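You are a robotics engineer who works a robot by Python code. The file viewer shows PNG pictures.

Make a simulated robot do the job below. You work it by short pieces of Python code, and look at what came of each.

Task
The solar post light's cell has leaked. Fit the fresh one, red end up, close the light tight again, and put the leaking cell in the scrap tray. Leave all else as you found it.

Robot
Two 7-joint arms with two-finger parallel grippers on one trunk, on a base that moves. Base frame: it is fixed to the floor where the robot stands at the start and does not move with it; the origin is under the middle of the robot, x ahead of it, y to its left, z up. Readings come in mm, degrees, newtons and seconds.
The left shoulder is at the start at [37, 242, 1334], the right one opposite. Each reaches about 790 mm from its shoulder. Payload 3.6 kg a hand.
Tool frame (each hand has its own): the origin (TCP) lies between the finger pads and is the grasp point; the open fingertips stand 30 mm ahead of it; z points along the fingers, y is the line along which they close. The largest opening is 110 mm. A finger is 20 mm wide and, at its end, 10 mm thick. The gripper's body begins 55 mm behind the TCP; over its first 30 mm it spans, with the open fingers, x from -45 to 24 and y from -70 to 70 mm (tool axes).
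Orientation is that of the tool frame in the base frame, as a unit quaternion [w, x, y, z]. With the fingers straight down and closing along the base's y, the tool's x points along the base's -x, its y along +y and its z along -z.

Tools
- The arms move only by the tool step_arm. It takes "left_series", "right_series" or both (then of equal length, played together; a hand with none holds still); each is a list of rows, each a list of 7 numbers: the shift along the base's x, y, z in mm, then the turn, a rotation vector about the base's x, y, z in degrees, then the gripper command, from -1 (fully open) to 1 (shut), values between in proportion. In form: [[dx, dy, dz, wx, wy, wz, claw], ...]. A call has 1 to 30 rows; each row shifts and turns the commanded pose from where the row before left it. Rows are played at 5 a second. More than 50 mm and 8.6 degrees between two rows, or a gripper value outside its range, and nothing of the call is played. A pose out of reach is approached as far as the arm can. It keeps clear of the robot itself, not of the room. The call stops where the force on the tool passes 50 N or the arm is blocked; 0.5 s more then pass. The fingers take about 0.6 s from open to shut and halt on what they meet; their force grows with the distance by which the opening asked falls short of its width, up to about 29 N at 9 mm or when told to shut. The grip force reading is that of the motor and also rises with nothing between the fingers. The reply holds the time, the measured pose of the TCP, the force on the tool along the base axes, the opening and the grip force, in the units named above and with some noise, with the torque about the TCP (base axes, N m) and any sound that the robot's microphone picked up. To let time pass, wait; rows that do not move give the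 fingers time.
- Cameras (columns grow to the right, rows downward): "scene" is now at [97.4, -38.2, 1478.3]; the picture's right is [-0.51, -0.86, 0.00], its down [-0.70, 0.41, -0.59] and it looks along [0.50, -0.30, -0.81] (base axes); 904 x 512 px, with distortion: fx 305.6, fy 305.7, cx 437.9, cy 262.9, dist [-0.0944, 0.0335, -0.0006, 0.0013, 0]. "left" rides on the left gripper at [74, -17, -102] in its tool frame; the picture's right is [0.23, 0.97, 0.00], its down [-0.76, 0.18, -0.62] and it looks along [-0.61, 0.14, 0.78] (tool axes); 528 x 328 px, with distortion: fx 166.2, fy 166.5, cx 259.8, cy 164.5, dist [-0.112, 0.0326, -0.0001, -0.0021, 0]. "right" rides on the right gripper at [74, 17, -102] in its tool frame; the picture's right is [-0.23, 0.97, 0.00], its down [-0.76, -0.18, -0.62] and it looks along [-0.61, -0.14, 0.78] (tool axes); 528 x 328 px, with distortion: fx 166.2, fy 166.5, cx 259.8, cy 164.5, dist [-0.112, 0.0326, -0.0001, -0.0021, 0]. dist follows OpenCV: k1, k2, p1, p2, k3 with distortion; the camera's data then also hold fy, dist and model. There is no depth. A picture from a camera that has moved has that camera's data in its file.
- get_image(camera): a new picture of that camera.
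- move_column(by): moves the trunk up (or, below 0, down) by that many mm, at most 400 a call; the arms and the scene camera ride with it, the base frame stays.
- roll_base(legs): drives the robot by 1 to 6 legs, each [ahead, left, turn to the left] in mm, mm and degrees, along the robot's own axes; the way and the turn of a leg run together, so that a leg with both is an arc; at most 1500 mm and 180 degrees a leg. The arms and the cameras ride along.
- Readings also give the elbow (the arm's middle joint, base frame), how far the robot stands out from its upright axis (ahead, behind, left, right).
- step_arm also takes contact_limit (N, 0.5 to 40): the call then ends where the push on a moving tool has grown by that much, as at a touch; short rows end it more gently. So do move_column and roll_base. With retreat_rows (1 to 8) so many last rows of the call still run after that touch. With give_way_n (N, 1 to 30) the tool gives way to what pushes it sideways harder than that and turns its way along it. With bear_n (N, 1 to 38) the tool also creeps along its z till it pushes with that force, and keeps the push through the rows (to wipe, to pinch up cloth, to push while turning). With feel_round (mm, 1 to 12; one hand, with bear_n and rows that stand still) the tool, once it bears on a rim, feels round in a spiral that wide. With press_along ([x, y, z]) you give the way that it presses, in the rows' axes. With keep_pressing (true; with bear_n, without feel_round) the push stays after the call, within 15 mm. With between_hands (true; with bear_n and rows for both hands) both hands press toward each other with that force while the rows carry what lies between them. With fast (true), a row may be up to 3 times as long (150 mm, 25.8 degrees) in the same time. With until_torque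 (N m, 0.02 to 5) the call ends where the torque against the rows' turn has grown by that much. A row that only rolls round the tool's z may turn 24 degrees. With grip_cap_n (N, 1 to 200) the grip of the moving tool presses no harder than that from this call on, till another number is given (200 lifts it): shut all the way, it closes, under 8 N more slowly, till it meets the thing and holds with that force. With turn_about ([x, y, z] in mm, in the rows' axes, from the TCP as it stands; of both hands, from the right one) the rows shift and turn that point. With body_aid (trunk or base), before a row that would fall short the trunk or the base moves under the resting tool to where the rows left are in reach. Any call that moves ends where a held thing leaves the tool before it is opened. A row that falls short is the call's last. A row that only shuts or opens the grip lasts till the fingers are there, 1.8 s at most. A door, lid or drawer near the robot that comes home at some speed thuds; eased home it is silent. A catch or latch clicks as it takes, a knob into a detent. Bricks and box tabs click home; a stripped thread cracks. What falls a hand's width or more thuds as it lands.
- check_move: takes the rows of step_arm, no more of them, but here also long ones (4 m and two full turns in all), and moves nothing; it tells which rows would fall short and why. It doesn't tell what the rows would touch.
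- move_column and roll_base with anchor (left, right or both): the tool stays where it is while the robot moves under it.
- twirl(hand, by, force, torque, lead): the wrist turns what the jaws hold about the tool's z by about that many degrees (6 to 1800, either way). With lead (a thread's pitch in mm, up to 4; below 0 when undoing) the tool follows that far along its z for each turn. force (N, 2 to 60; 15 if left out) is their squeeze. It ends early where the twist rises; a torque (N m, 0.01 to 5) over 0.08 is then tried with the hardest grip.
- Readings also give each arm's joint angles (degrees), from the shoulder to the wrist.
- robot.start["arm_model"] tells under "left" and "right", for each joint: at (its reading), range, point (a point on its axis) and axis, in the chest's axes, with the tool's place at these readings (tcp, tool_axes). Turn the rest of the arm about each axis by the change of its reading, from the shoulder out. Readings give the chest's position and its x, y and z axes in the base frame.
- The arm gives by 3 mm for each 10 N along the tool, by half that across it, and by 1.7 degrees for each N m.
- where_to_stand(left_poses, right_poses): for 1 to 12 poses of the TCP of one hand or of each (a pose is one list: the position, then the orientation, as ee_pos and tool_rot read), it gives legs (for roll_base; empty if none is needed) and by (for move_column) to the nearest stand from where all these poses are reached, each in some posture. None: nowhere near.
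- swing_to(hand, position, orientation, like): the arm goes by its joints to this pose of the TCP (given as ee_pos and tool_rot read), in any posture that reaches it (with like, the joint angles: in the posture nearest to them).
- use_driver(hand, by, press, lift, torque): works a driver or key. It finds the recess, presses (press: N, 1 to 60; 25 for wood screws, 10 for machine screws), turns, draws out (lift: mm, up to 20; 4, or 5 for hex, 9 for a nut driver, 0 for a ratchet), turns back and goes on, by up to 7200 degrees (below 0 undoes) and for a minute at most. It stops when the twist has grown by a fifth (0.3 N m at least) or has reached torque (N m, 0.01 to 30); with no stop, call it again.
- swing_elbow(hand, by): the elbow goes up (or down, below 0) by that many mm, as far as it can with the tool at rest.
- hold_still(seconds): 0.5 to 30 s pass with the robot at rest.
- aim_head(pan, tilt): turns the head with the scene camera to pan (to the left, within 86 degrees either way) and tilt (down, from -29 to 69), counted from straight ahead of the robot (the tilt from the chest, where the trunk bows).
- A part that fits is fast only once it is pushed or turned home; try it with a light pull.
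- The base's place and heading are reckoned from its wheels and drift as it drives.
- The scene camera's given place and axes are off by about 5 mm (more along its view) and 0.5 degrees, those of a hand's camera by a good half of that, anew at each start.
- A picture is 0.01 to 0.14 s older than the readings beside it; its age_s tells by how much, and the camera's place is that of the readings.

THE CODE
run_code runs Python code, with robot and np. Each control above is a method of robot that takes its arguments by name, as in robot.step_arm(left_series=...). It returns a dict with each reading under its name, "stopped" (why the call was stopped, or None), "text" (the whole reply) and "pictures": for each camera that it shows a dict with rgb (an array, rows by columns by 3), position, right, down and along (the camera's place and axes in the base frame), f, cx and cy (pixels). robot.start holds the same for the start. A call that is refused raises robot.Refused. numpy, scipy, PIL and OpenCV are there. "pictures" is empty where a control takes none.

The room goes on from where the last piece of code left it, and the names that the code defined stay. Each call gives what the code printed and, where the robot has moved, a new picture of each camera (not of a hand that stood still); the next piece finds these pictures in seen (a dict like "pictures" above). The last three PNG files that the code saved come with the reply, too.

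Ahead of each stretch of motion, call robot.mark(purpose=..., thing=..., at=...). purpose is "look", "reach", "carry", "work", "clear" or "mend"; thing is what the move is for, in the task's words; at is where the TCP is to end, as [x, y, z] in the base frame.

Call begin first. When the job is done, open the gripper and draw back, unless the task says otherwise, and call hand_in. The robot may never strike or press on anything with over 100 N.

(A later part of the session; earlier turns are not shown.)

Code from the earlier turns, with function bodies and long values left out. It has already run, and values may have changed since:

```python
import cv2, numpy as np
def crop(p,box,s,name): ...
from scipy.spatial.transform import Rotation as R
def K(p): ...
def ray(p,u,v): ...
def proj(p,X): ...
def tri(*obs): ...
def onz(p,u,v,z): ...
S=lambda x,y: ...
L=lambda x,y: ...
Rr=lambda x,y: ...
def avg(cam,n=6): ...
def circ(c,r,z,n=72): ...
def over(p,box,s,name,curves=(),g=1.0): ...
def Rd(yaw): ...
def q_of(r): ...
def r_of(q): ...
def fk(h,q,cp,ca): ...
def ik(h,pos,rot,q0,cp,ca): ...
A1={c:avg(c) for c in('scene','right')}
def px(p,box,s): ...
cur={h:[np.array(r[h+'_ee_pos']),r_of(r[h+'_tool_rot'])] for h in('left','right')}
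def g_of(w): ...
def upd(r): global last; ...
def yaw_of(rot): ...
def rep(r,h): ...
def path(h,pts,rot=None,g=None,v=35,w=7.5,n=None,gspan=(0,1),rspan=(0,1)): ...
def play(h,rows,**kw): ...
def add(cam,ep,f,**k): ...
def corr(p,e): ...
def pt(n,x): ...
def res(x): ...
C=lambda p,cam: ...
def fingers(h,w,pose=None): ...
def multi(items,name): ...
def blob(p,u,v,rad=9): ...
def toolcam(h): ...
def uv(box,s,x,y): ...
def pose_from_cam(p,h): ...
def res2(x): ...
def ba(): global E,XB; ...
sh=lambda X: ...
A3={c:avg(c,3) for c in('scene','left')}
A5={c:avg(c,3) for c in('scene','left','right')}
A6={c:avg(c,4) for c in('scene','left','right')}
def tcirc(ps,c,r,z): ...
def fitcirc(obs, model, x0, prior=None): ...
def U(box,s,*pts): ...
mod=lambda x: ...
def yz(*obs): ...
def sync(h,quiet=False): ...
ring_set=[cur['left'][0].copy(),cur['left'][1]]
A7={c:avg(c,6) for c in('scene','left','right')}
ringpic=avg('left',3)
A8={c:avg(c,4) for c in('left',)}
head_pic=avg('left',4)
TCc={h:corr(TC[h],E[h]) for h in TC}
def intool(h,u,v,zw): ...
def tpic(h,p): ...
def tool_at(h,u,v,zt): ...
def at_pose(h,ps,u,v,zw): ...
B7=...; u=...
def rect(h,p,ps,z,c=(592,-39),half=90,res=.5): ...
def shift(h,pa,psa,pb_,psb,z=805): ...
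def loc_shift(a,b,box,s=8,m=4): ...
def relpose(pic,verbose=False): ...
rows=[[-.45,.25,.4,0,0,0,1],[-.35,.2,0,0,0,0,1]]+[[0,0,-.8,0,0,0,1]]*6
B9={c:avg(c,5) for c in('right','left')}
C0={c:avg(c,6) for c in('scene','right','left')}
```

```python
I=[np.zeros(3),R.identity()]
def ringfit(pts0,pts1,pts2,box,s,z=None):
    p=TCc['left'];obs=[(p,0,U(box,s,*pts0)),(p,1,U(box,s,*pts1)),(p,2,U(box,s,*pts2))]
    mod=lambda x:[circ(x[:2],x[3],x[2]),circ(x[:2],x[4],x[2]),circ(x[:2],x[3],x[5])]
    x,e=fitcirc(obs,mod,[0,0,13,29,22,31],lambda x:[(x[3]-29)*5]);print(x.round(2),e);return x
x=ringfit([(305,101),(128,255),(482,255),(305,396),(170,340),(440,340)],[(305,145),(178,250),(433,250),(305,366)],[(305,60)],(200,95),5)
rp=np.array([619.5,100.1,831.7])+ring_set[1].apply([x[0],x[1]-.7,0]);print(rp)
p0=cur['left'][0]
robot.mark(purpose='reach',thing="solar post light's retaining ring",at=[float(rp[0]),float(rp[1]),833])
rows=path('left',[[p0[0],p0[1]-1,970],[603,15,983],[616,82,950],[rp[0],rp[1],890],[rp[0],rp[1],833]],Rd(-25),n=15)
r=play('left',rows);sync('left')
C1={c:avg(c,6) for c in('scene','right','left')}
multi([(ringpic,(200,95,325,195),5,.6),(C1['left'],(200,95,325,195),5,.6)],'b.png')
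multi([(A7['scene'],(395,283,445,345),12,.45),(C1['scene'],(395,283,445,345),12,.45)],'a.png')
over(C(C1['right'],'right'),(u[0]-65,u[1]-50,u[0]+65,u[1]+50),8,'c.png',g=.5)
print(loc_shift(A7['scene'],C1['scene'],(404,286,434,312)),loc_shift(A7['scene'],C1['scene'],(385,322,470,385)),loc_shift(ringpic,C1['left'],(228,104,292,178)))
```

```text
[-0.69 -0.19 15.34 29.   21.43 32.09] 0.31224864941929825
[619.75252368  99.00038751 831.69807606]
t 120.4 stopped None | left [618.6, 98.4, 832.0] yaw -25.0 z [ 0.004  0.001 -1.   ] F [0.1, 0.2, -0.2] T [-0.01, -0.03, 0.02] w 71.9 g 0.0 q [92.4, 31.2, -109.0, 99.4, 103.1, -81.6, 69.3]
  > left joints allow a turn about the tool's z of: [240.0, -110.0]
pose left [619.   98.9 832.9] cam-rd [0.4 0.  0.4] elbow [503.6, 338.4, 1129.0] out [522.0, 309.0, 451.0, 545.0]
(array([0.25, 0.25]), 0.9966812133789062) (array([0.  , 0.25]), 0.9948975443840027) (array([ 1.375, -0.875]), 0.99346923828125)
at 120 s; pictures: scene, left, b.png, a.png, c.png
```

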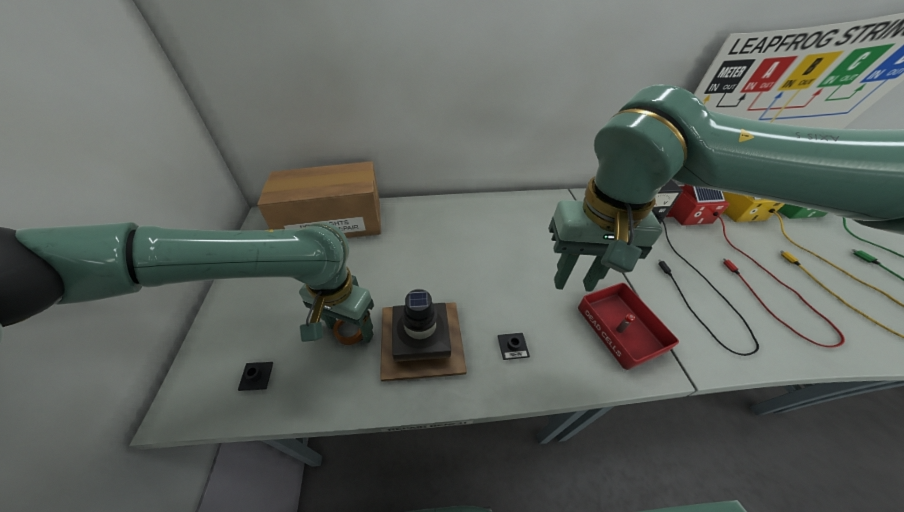

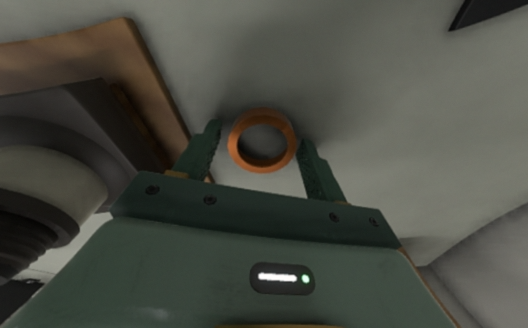

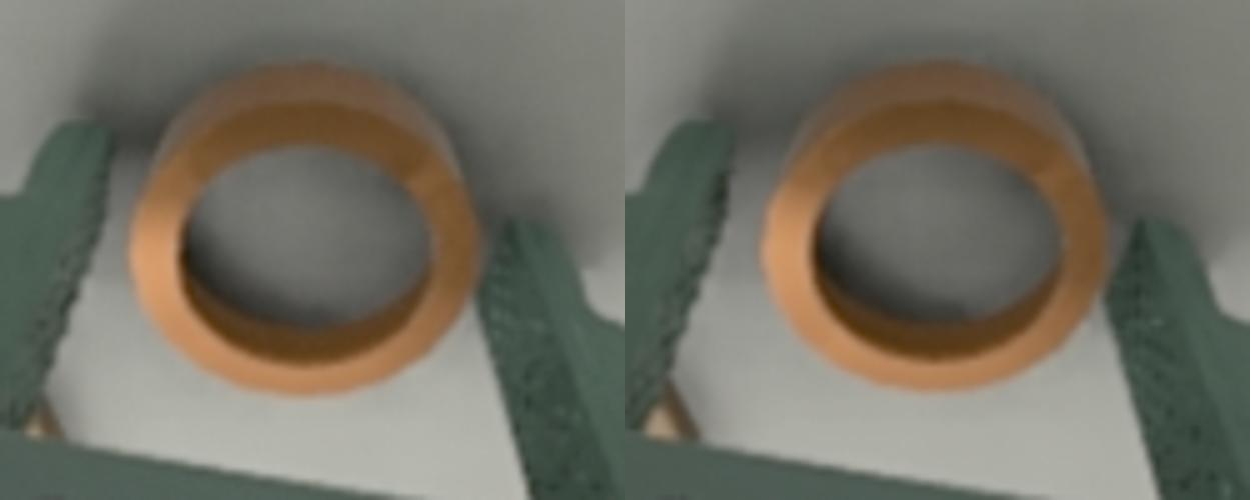

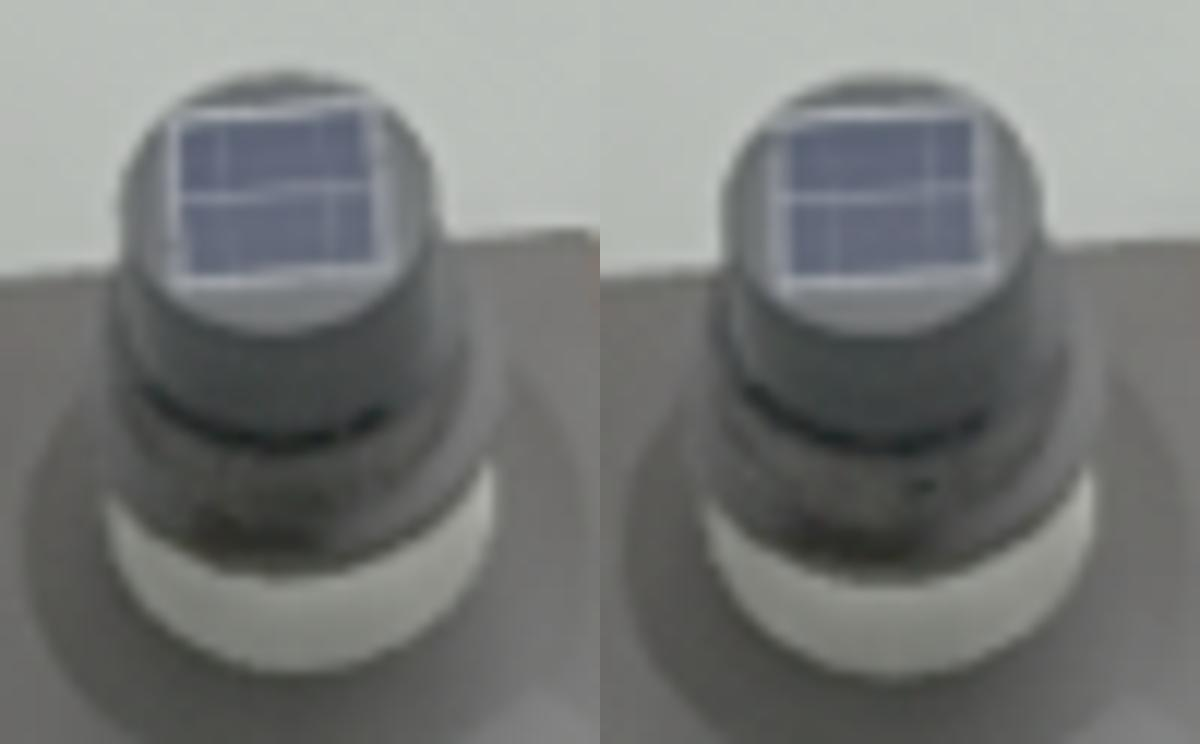

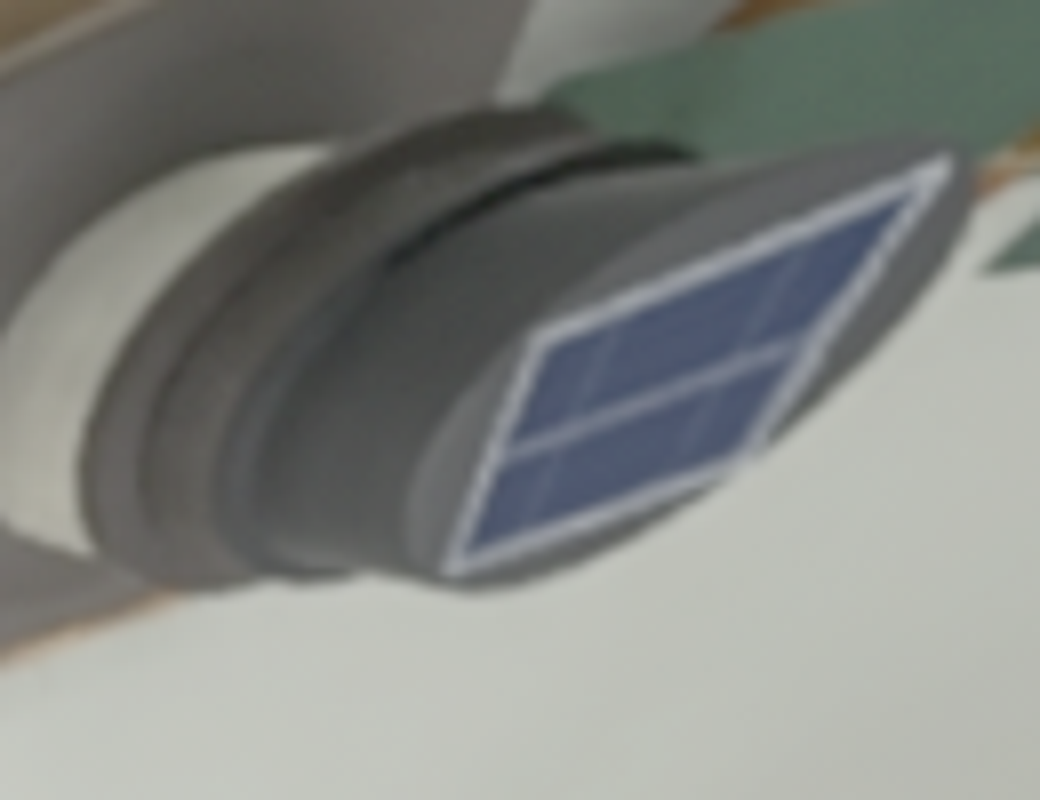

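```python
r=play('left',[[0,0,0,0,0,0,1]]);sync('left')
C2=avg('left',4)
p0=cur['left'][0]
if 55<r['left_width']<59:
    robot.mark(purpose='carry',thing="solar post light's retaining ring",at=[591,-39,931])
    AXr=np.array([591.2,-38.8])
    rows=path('left',[[p0[0],p0[1],890],[616,82,955],[603,15,987],[*AXr,975]],Rd(36),n=14,rspan=(.12,1))
    print(np.abs(np.array(rows)[:,5]).max())
    r=play('left',rows);sync('left')
    C3={c:avg(c,5) for c in('scene','right','left')}
    multi([(C3['left'],(210,75,315,185),6,.5),(A6['left'],(210,75,315,185),6,.5)],'a.png')
    print(loc_shift(C2,C3['left'],(228,150,292,178)),loc_shift(A6['left'],C3['left'],(228,150,292,178)))
```

```text
t 121.4 stopped None | left [618.7, 98.2, 832.5] yaw -25.0 z [ 0.002  0.002 -1.   ] F [-1.3, -0.1, -0.2] T [0.01, -0.01, -0.03] w 56.9 g 29.0 q [92.5, 31.2, -109.0, 99.4, 103.3, -81.7, 69.3]
  > left joints allow a turn about the tool's z of: [240.0, -110.0]
pose left [619.2  98.8 833.9] cam-rd [0.6 0.4 1.3] elbow [503.6, 338.4, 1129.0] out [523.0, 309.0, 451.0, 545.0]
7.382937032310535
t 124.5 stopped None | left [593.1, -39.2, 973.5] yaw 36.0 z [ 0.003  0.005 -1.   ] F [0.2, -0.2, -1.1] T [-0.01, -0.02, 0.04] w 56.9 g 28.7 q [117.6, 8.9, -113.0, 97.7, 129.9, -81.4, 141.0]
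  > left joints allow a turn about the tool's z of: [360.0, -60.0]
pose left [593.3 -38.5 974.2] cam-rd [-0.   0.5  0. ] elbow [524.6, 222.4, 1257.7] out [496.0, 309.0, 325.0, 545.0]
(array([-2.75,  4.  ]), 0.772345244884491) (array([ 0.25, -2.25]), 0.9654737710952759)
at 125 s; pictures: scene, left, a.png
```

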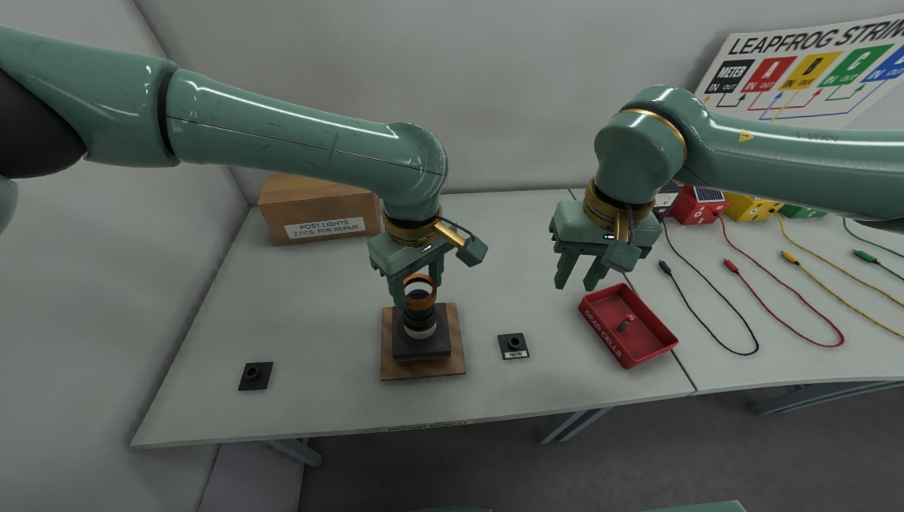

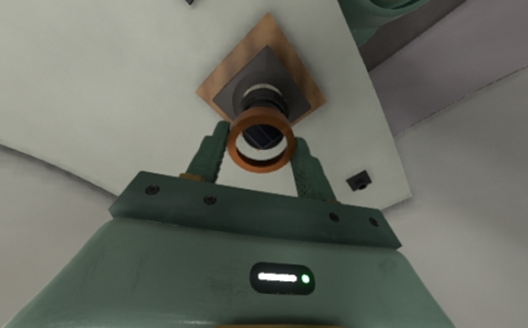

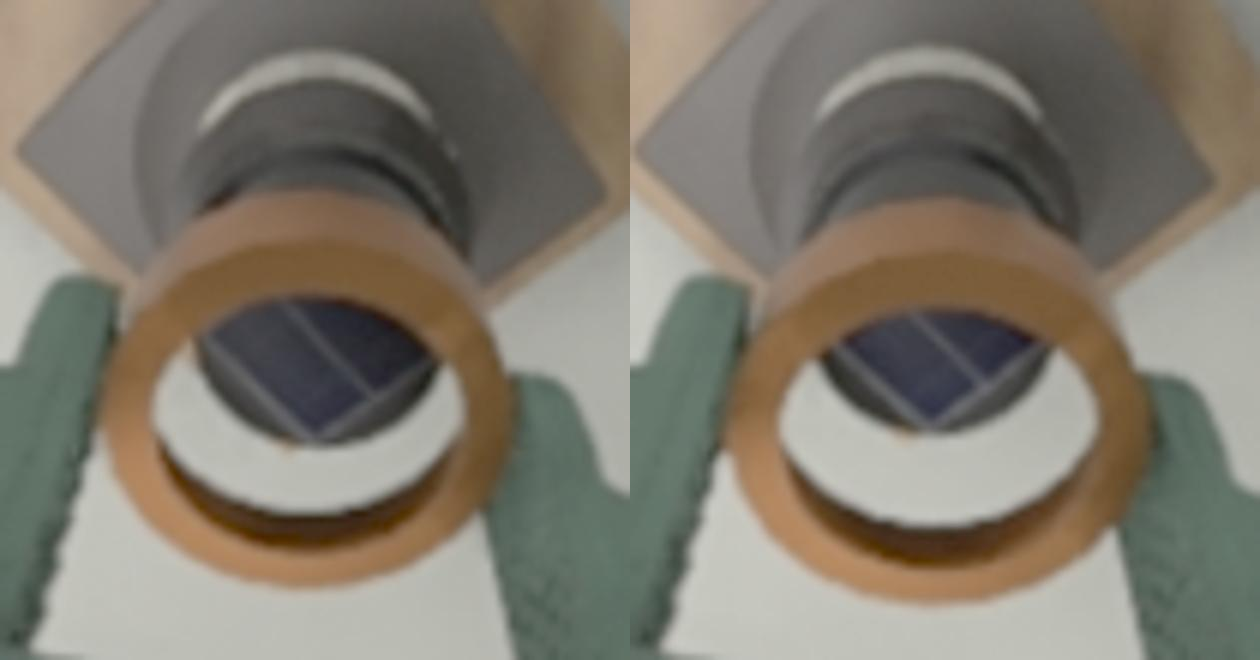

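```python
bx=(210,75)
p=TCc['left']
def fit_z(pts,z,r0,box=bx,s=6,w=.0):
    x,e=fitcirc([(p,0,U(box,s,*pts))],lambda x:[circ(x[:2],x[2],z)],[0,0,r0],lambda x:[(x[2]-r0)*w]);return x.round(2),round(e,2)
ro=fit_z([(308,241),(101,415),(516,415),(308,588),(160,532),(458,530)],17,29);ri=fit_z([(308,294),(151,412),(466,412),(308,549),(190,335),(430,340)],17,21.5)
hd=fit_z([(196,350),(220,402),(265,434),(318,446),(370,435),(415,405),(440,362)],43.2,20.7,w=2)
print(ro,ri,hd)
print('panel corners',[tool_at('left',*uv(bx,6,*a),42.7).round(1) for a in[(203,337),(315,440),(438,358)]])
# same measures on the earlier picture with the ring screwed on
b3=(170,70)
print('A3 ring',fit_z([(548,272),(332,450),(766,460),(400,322),(700,325)],14.5,29,b3),'head',fit_z([(383,565),(430,650),(550,684),(670,650),(721,565)],-7.1,20.7,b3))
print('A8 head',fit_z([(396,480),(440,562),(550,598),(660,562),(705,480)],10.1,20.7,b3))
```

```text
(array([-0.91,  0.12, 28.63]), np.float64(0.34)) (array([-0.74,  0.02, 21.72]), np.float64(0.49)) (array([ 1.26,  1.57, 20.54]), np.float64(0.23))
panel corners [array([ -2.8, -16.7,  42.7]), array([-17.6,   5.4,  42.7]), array([ 2.4, 21.1, 42.7])]
A3 ring (array([-1.78,  0.38, 30.07]), np.float64(0.06)) head (array([-0.05,  0.26, 20.52]), np.float64(0.28))
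A8 head (array([ 0.96, -0.05, 20.76]), np.float64(0.12))
at 125 s; pictures: none, as the robot has not moved
```

```python
dW=cur['left'][1].apply([2.1,1.6,26.2]);print(dW)
rows=path('left',[cur['left'][0]+[dW[0],dW[1],-9],cur['left'][0]+[dW[0],dW[1],-19]],n=5)
r=play('left',rows,contact_limit=4);sync('left')
C4={c:avg(c,5) for c in('right','left')}
multi([(C4['left'],(210,75,315,185),10,.6)],'a.png')
```

```text
[ -2.57209493   0.19215014 -26.20605667]
t 126.0 stopped None | left [589.2, -40.2, 953.1] yaw 35.7 z [ 0.001  0.004 -1.   ] F [0.2, 0.2, 0.5] T [-0.01, -0.01, -0.02] w 56.9 g 29.0 q [115.6, 8.5, -114.1, 98.1, 126.8, -79.5, 141.5]
  > left joints allow a turn about the tool's z of: [350.0, -70.0]
pose left [589.6 -38.8 954.5] cam-rd [0.3 1.9 1.5] elbow [526.5, 223.6, 1249.7] out [494.0, 309.0, 323.0, 545.0]
at 126 s; pictures: scene, left, a.png
```

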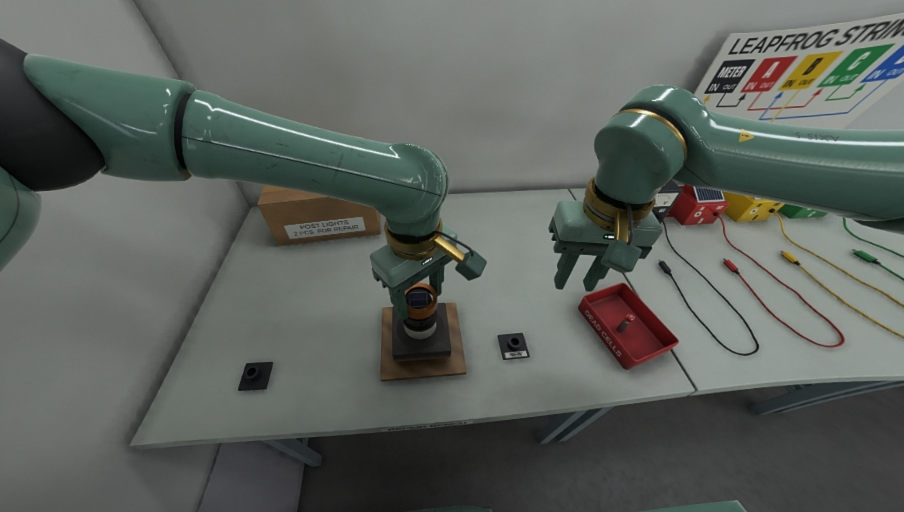

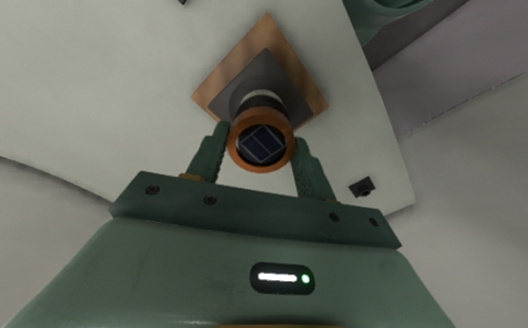

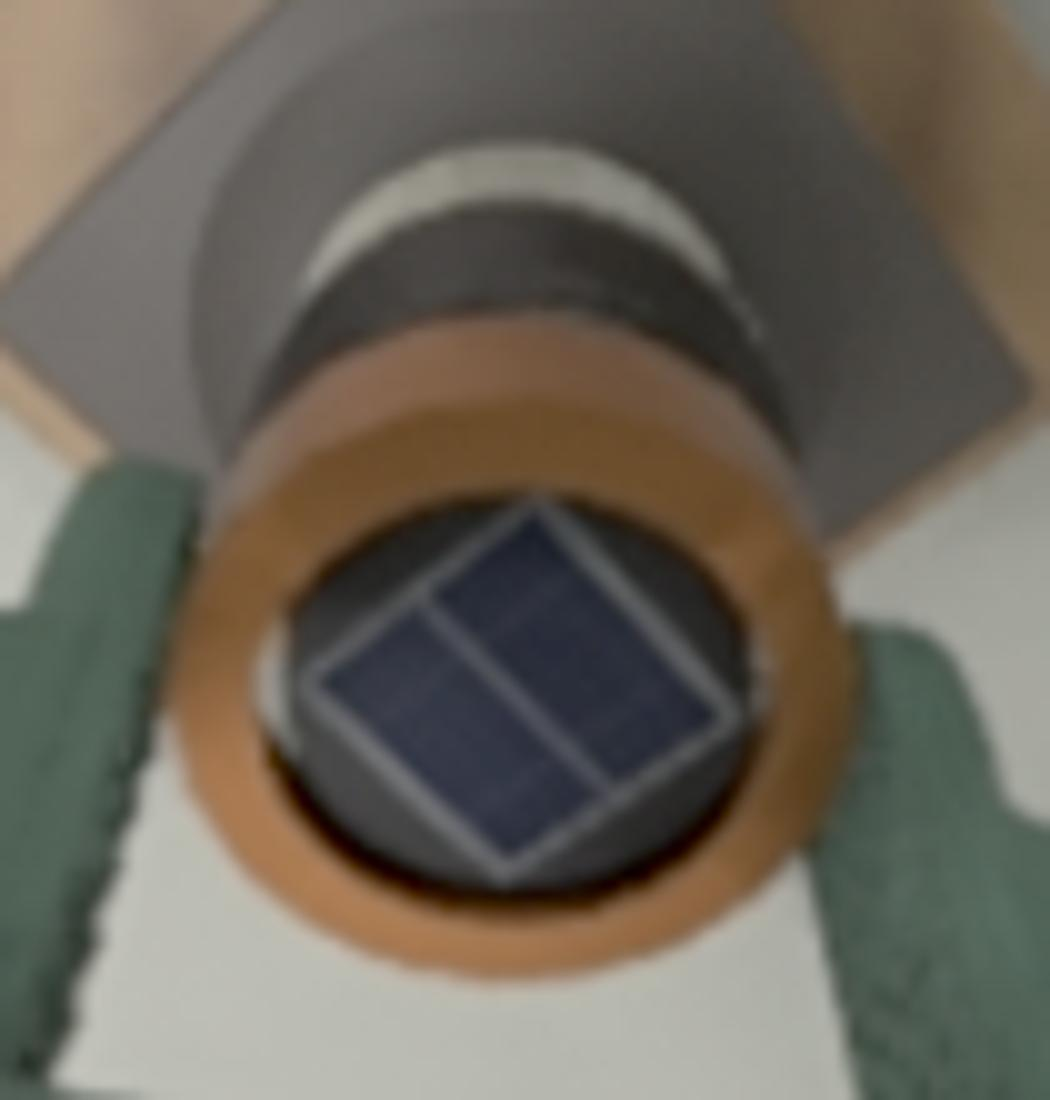

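```python
zt=954.8-931.7
pc=np.array([tool_at('left',*uv(bx,10,*a),zt) for a in[(537,490),(743,717),(506,886),(301,686)]]);print(pc.round(1),pc.mean(0),np.linalg.norm(pc[0]-pc[2]),np.linalg.norm(pc[1]-pc[3]))
pc8=np.array([tool_at('left',*uv((215,65),6,*a),941.3-931.7) for a in[(147,441),(367,396),(399,570),(206,610)]]);print(pc8.mean(0),np.linalg.norm(pc8[0]-pc8[2]),np.linalg.norm(pc8[1]-pc8[3]))
ri=fit_z([(515,491),(254,690),(775,690),(515,917),(320,555),(710,558),(330,850),(700,850)],17,21.5,s=10);print(ri)
dW=cur['left'][1].apply(pc.mean(0)-[ri[0][0],ri[0][1],17]);print(dW)
```

```text
[[ 17.5  -2.4  23.1]
 [  0.8  20.5  23.1]
 [-22.5   4.5  23.1]
 [ -5.1 -18.   23.1]] [-2.33330386  1.17750427 23.1       ] 40.53792684206342 38.98147150488354
[ 1.37735904 -0.28185833  9.6       ] 39.274861631633065 40.00289410271725
(array([-0.47,  0.02, 21.55]), np.float64(0.4))
[ 0.84016731  2.05492704 -6.09041141]
at 126 s; pictures: none, as the robot has not moved
```

```python
C4['scene']=avg('scene',8)
multi([(C4['scene'],(398,275,444,340),14,.55)],'a.png')
multi([(A5['left'],(210,75,315,185),10,.6)],'b.png')
over(C4['right'],(400,10,528,110),9,'c.png',g=.55)
```

```text
at 126 s; pictures: a.png, b.png, c.png
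```

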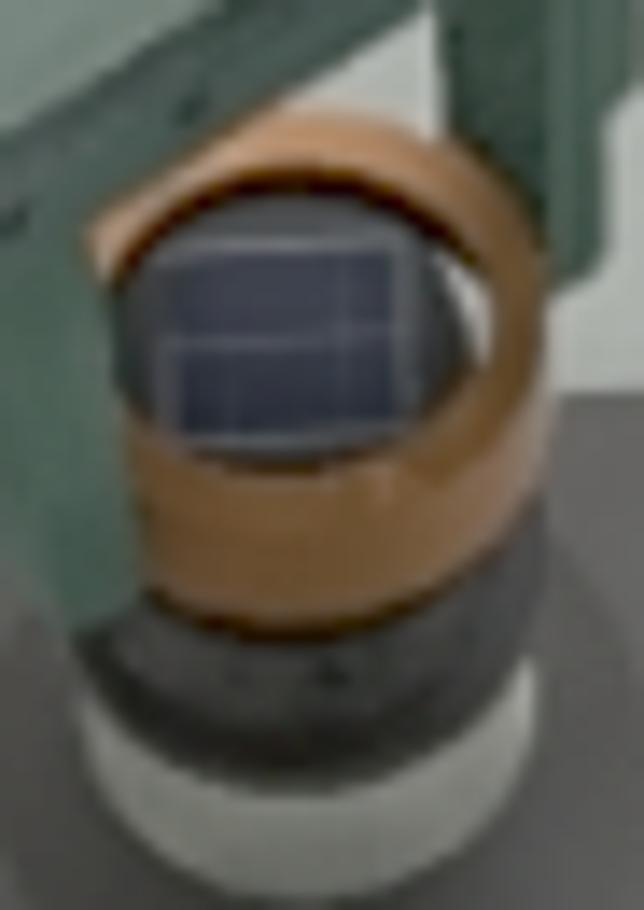

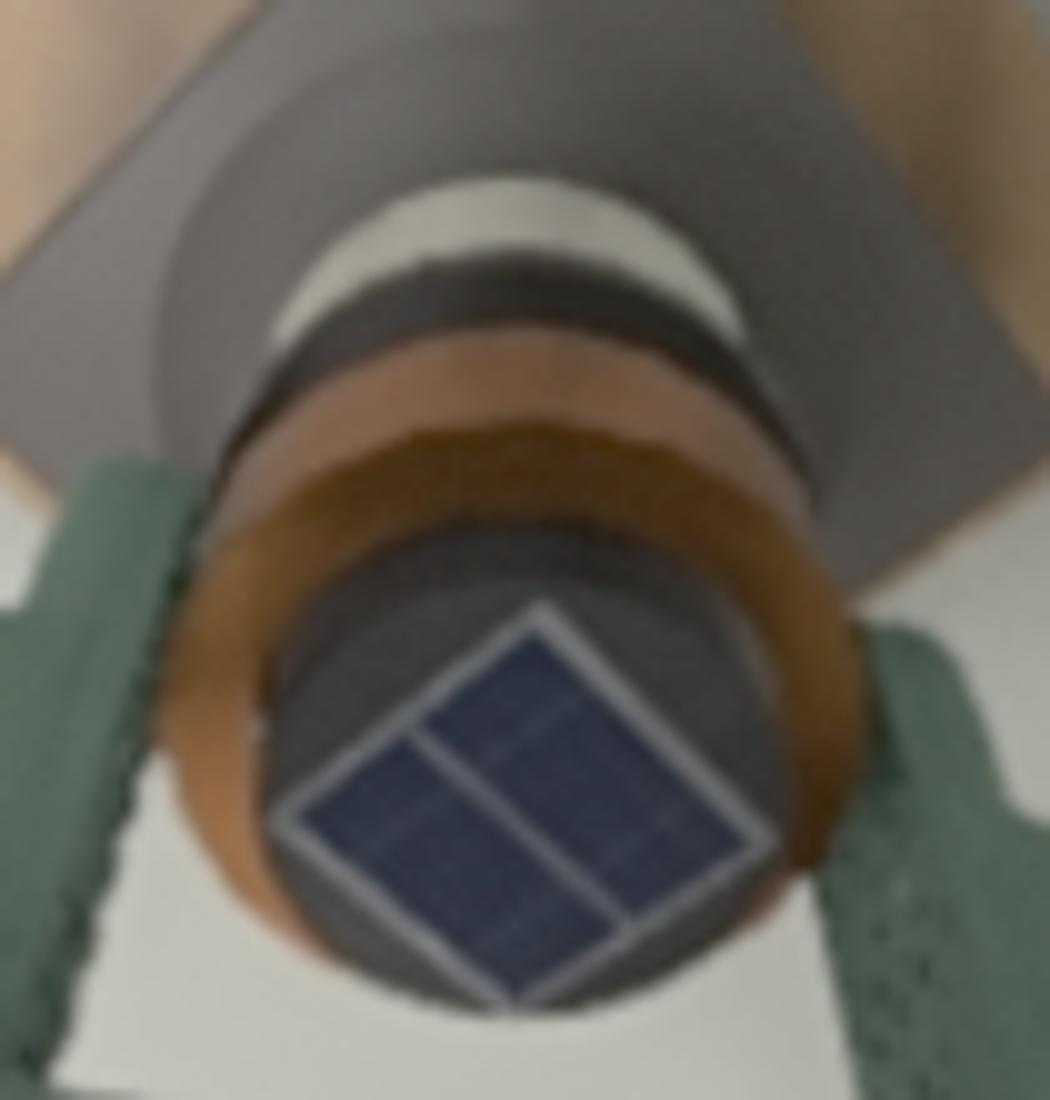

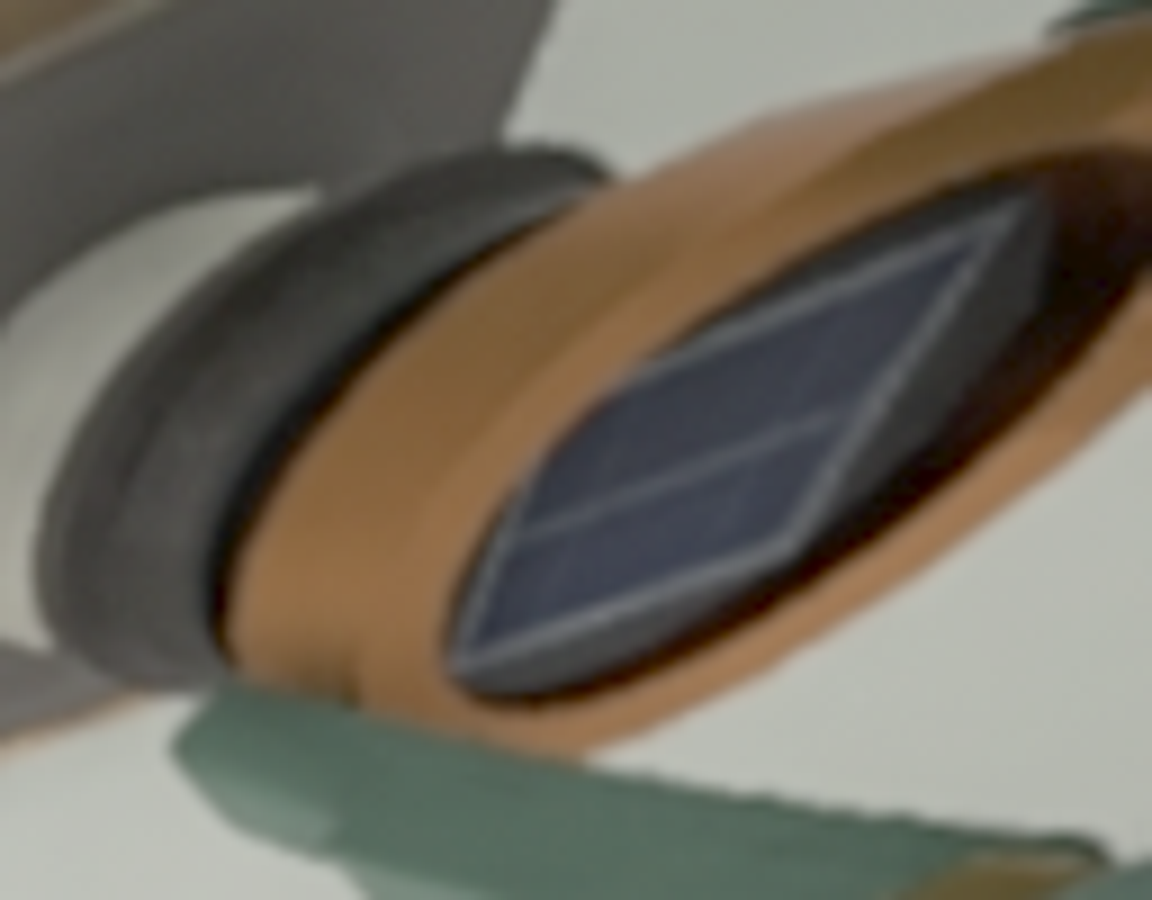

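```python
rows=[[.6,1.1,-.3,0,0,0,1],[.3,.5,-.9,0,0,0,1]]+[[0,0,-1.5,0,0,0,1]]*4+[[0,0,-2.5,0,0,0,1]]*4+[[0,0,-1.2,0,0,0,1]]*8
r=play('left',rows,contact_limit=5);sync('left')
C5={c:avg(c,5) for c in('right','left')}
multi([(C5['left'],(210,75,315,185),10,.6)],'a.png')
over(C5['right'],(400,10,528,110),9,'c.png',g=.55)
```

```text
t 129.9 stopped stopped in row 17 (left hand): the force on the tool changed by as much as was asked; the commanded pose now lies on the row's line, as far along as the tool got | left [588.8, -38.8, 933.1] yaw 35.7 z [ 0.     0.006 -1.   ] F [-1.5, 0.2, 2.5] T [0.11, 0.05, 0.02] w 56.9 g 29.1 q [113.2, 8.2, -115.3, 97.6, 123.9, -77.7, 141.3]
  > left joints allow a turn about the tool's z of: [350.0, -60.0]
  > stopped in row 17 (left hand): the force on the tool changed by as much as was asked; the commanded pose now lies on the row's line, as far along as the tool got
pose left [589.5 -37.4 934.2] cam-rd [1.  1.9 0.7] elbow [531.3, 221.5, 1237.5] out [494.0, 309.0, 322.0, 545.0]
at 130 s; pictures: scene, left, a.png, c.png
```

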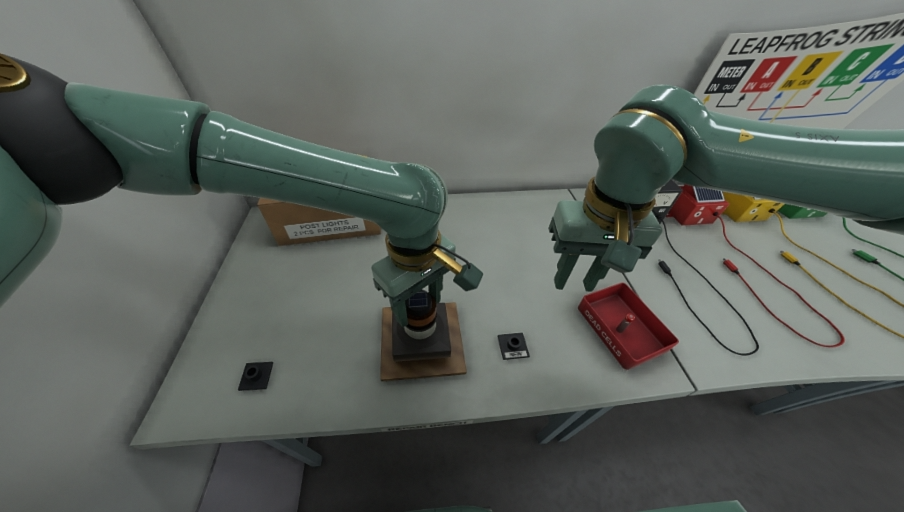

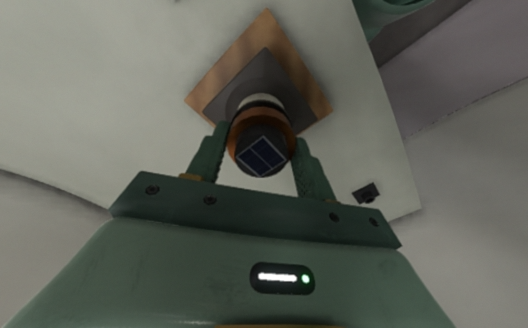

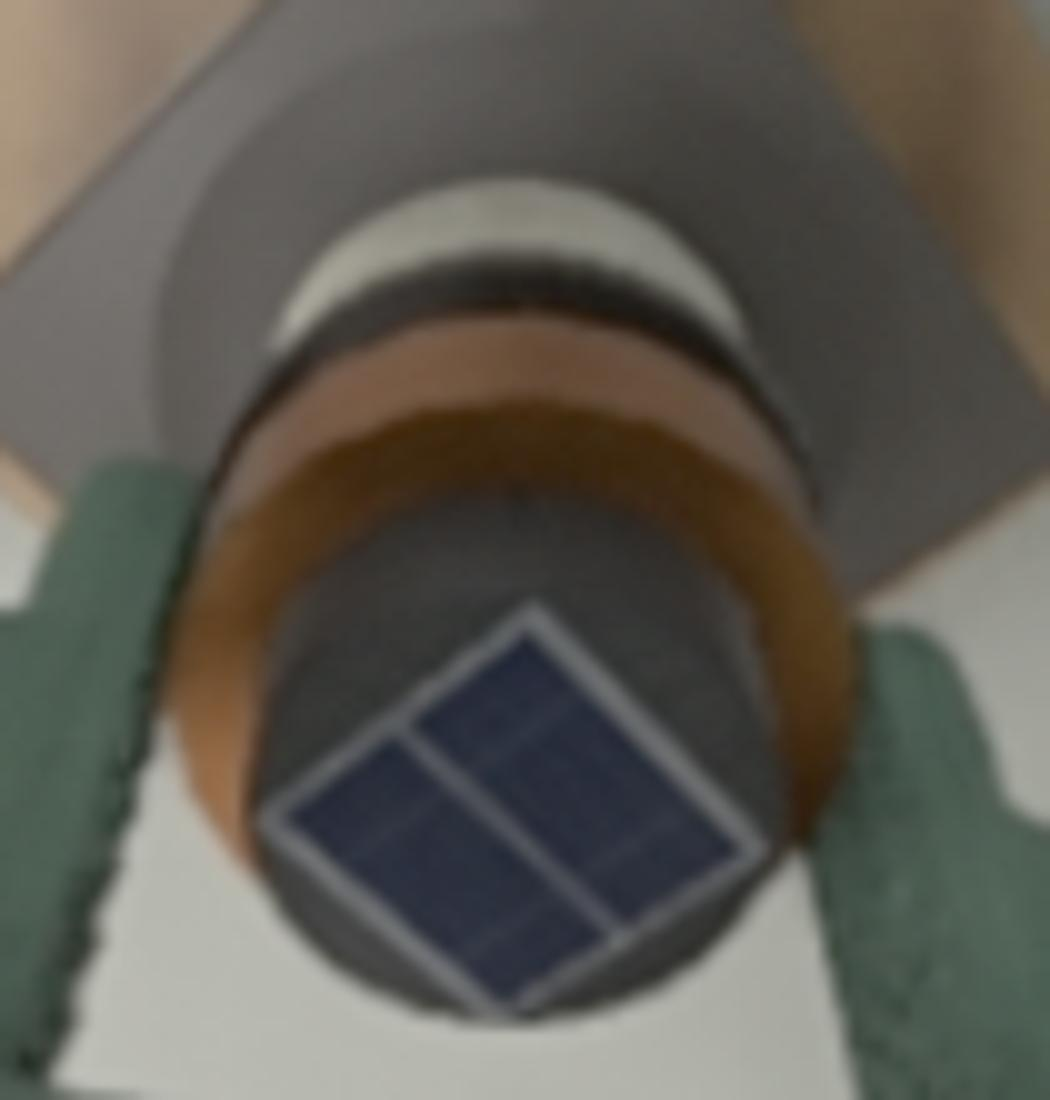

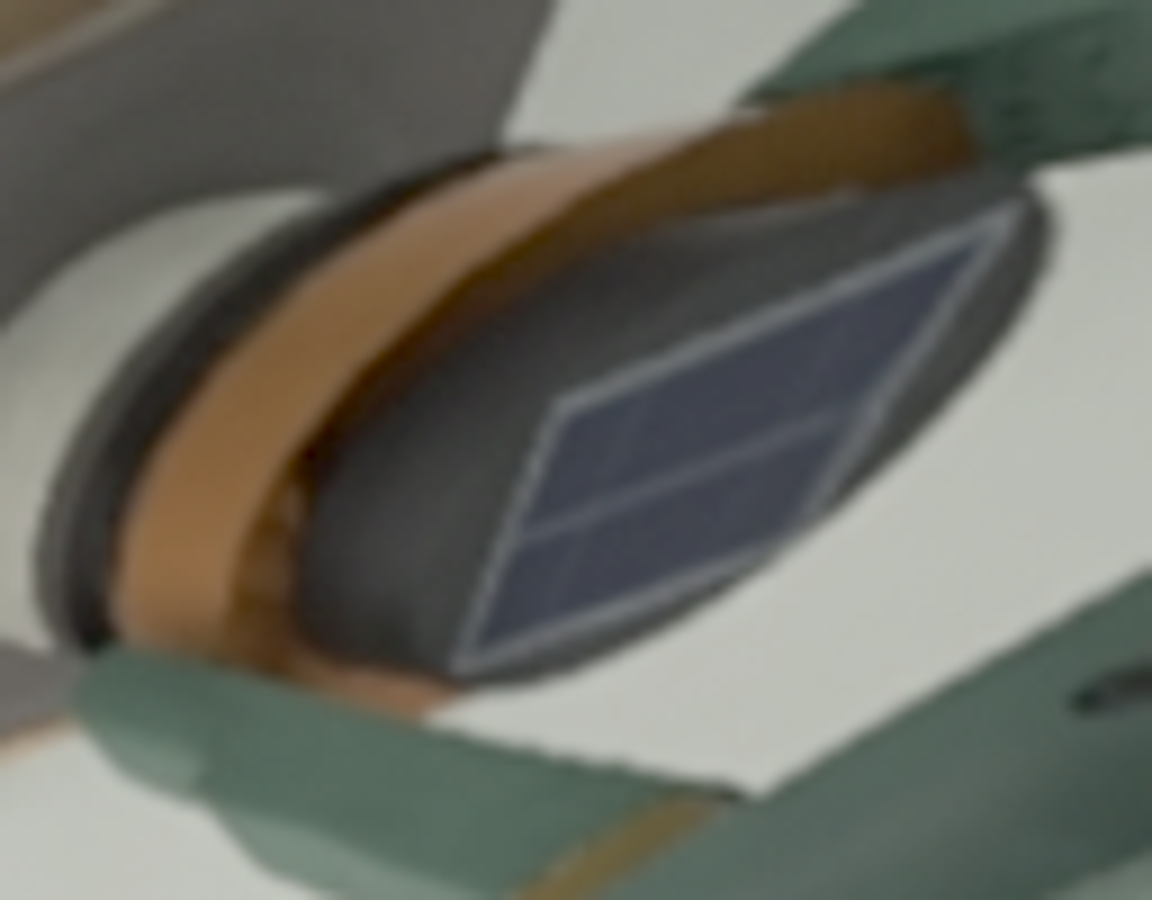

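```python
robot.mark(purpose='work',thing="solar post light's retaining ring (screw it tight)",at=[591,-38,927])
zax=cur['left'][1].apply([0,0,1])
ta=[float(v) for v in cur['left'][1].apply([-.7,0,25])]
try:
    r=play('left',[[0,0,0,*[float(v) for v in zax*a],1] for a in[5,10]+[14]*13+[8]],bear_n=4,until_torque=.35,turn_about=ta)
except robot.Refused as e:
    print('refused',e)
sync('left')
C6={c:avg(c,5) for c in('right','left')}
multi([(C6['left'],(210,75,315,185),8,.6)],'a.png')
over(C6['right'],(400,10,528,110),9,'c.png',g=.55)
```

```text
t 133.5 stopped None | left [589.8, -38.1, 930.2] yaw -169.2 z [ 0.008  0.003 -1.   ] F [-3.3, -1.7, 1.9] T [-0.38, -0.1, 0.05] w 56.9 g 28.7 q [88.0, 13.1, -86.4, 97.8, 116.1, -113.1, -48.0]
  > left joints allow a turn about the tool's z of: [150.0, -270.0]
pose left [589.7 -37.1 932.1] cam-rd [-0.7  1.1  2.4] elbow [529.1, 246.5, 1113.5] out [536.0, 309.0, 337.0, 545.0]
at 134 s; pictures: scene, left, a.png, c.png
```

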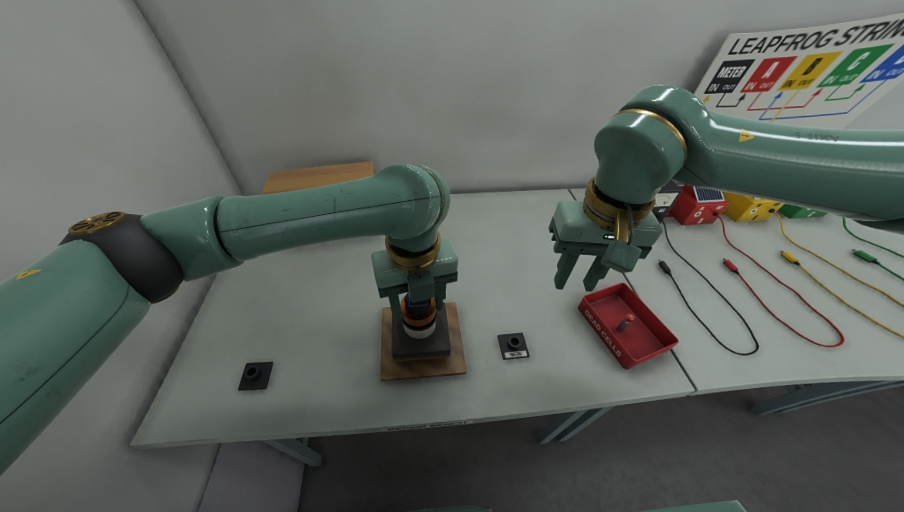

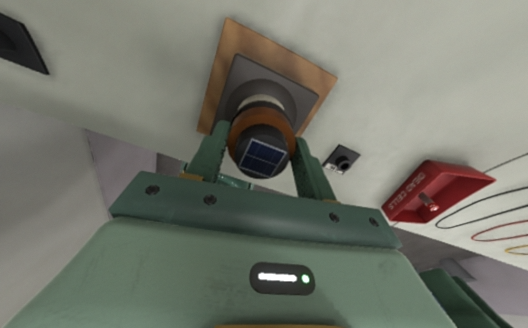

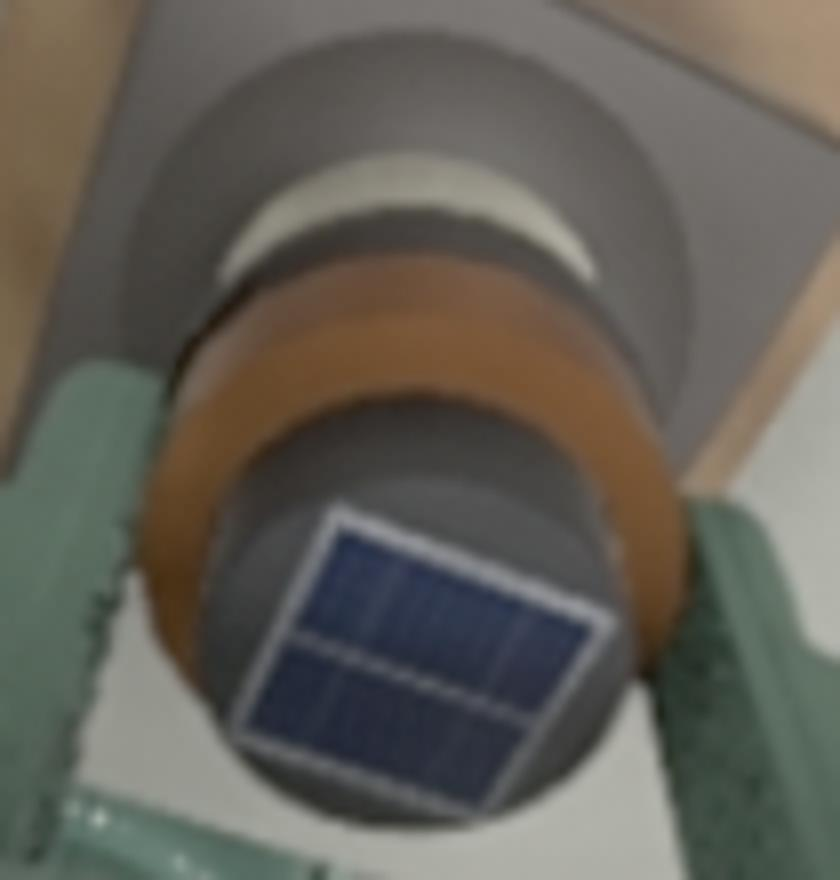

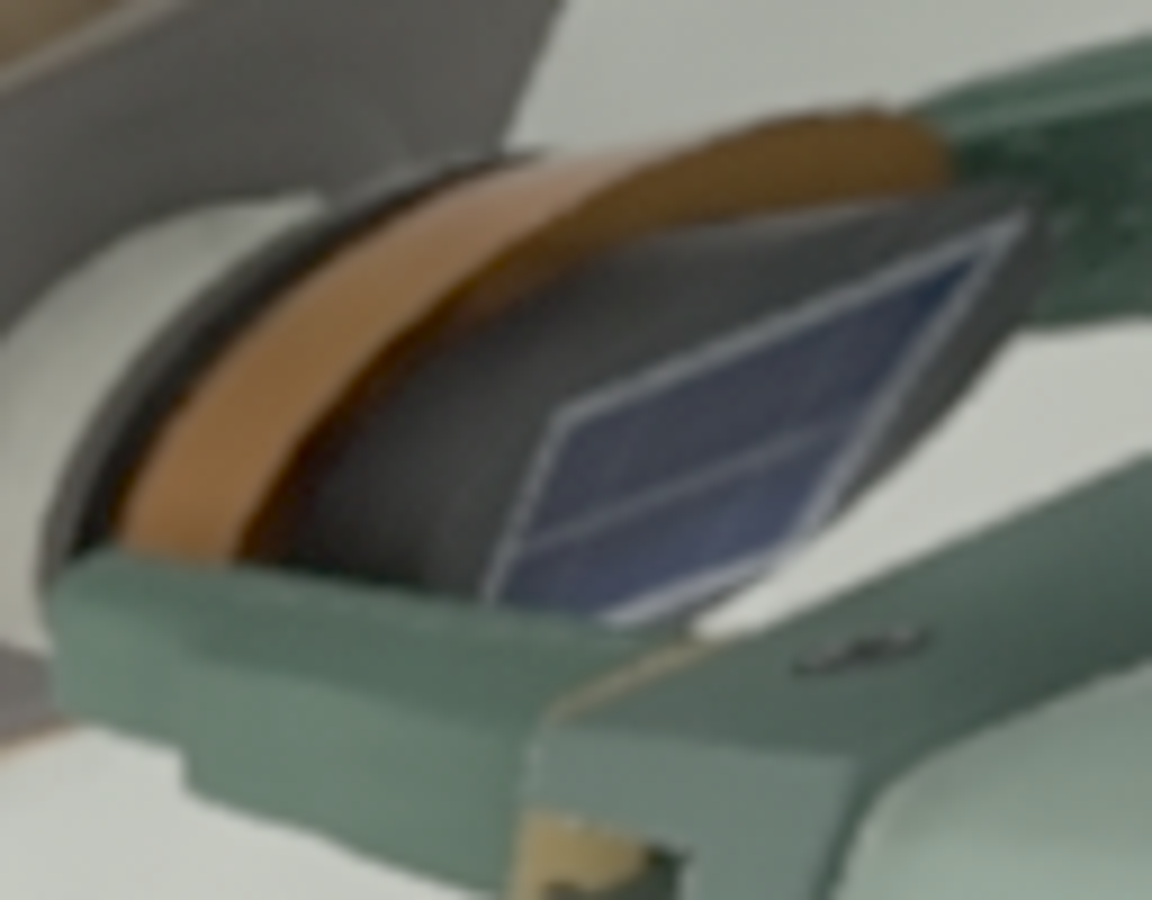

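```python
r=robot.twirl(hand='left',by=800,force=20,lead=3,torque=0.8);rep(r,'left');sync('left')
C7={c:avg(c,6) for c in('right','left','scene')}
multi([(C7['left'],(210,75,315,185),6,.6),(A3['left'],(210,75,315,185),6,.6)],'a.png')
over(C7['right'],(400,10,528,110),9,'c.png',g=.55)
multi([(A1['scene'],(395,283,445,345),12,.55),(C7['scene'],(395,283,445,345),12,.55)],'b.png')
```

```text
t 167.9 stopped the twist at the wrist rose to the torque asked for | left [590.7, -38.7, 925.9] yaw -123.8 z [ 0.002  0.008 -1.   ] F [0.5, 0.4, -0.5] T [0.01, -0.04, 0.0] w 72.8 g 0.1 q [100.5, 11.9, -101.5, 97.3, 118.3, -94.8, -10.0]
  > fingers rolled: 551.0
  > strokes: 7
  > stopped: the twist at the wrist rose to the torque asked for
pose left [590.8 -38.4 928.2] cam-rd [-0.2 -0.4  3.2] elbow [536.7, 236.5, 1174.4] out [501.0, 309.0, 336.0, 545.0]
at 168 s; pictures: scene, left, a.png, c.png, b.png
```

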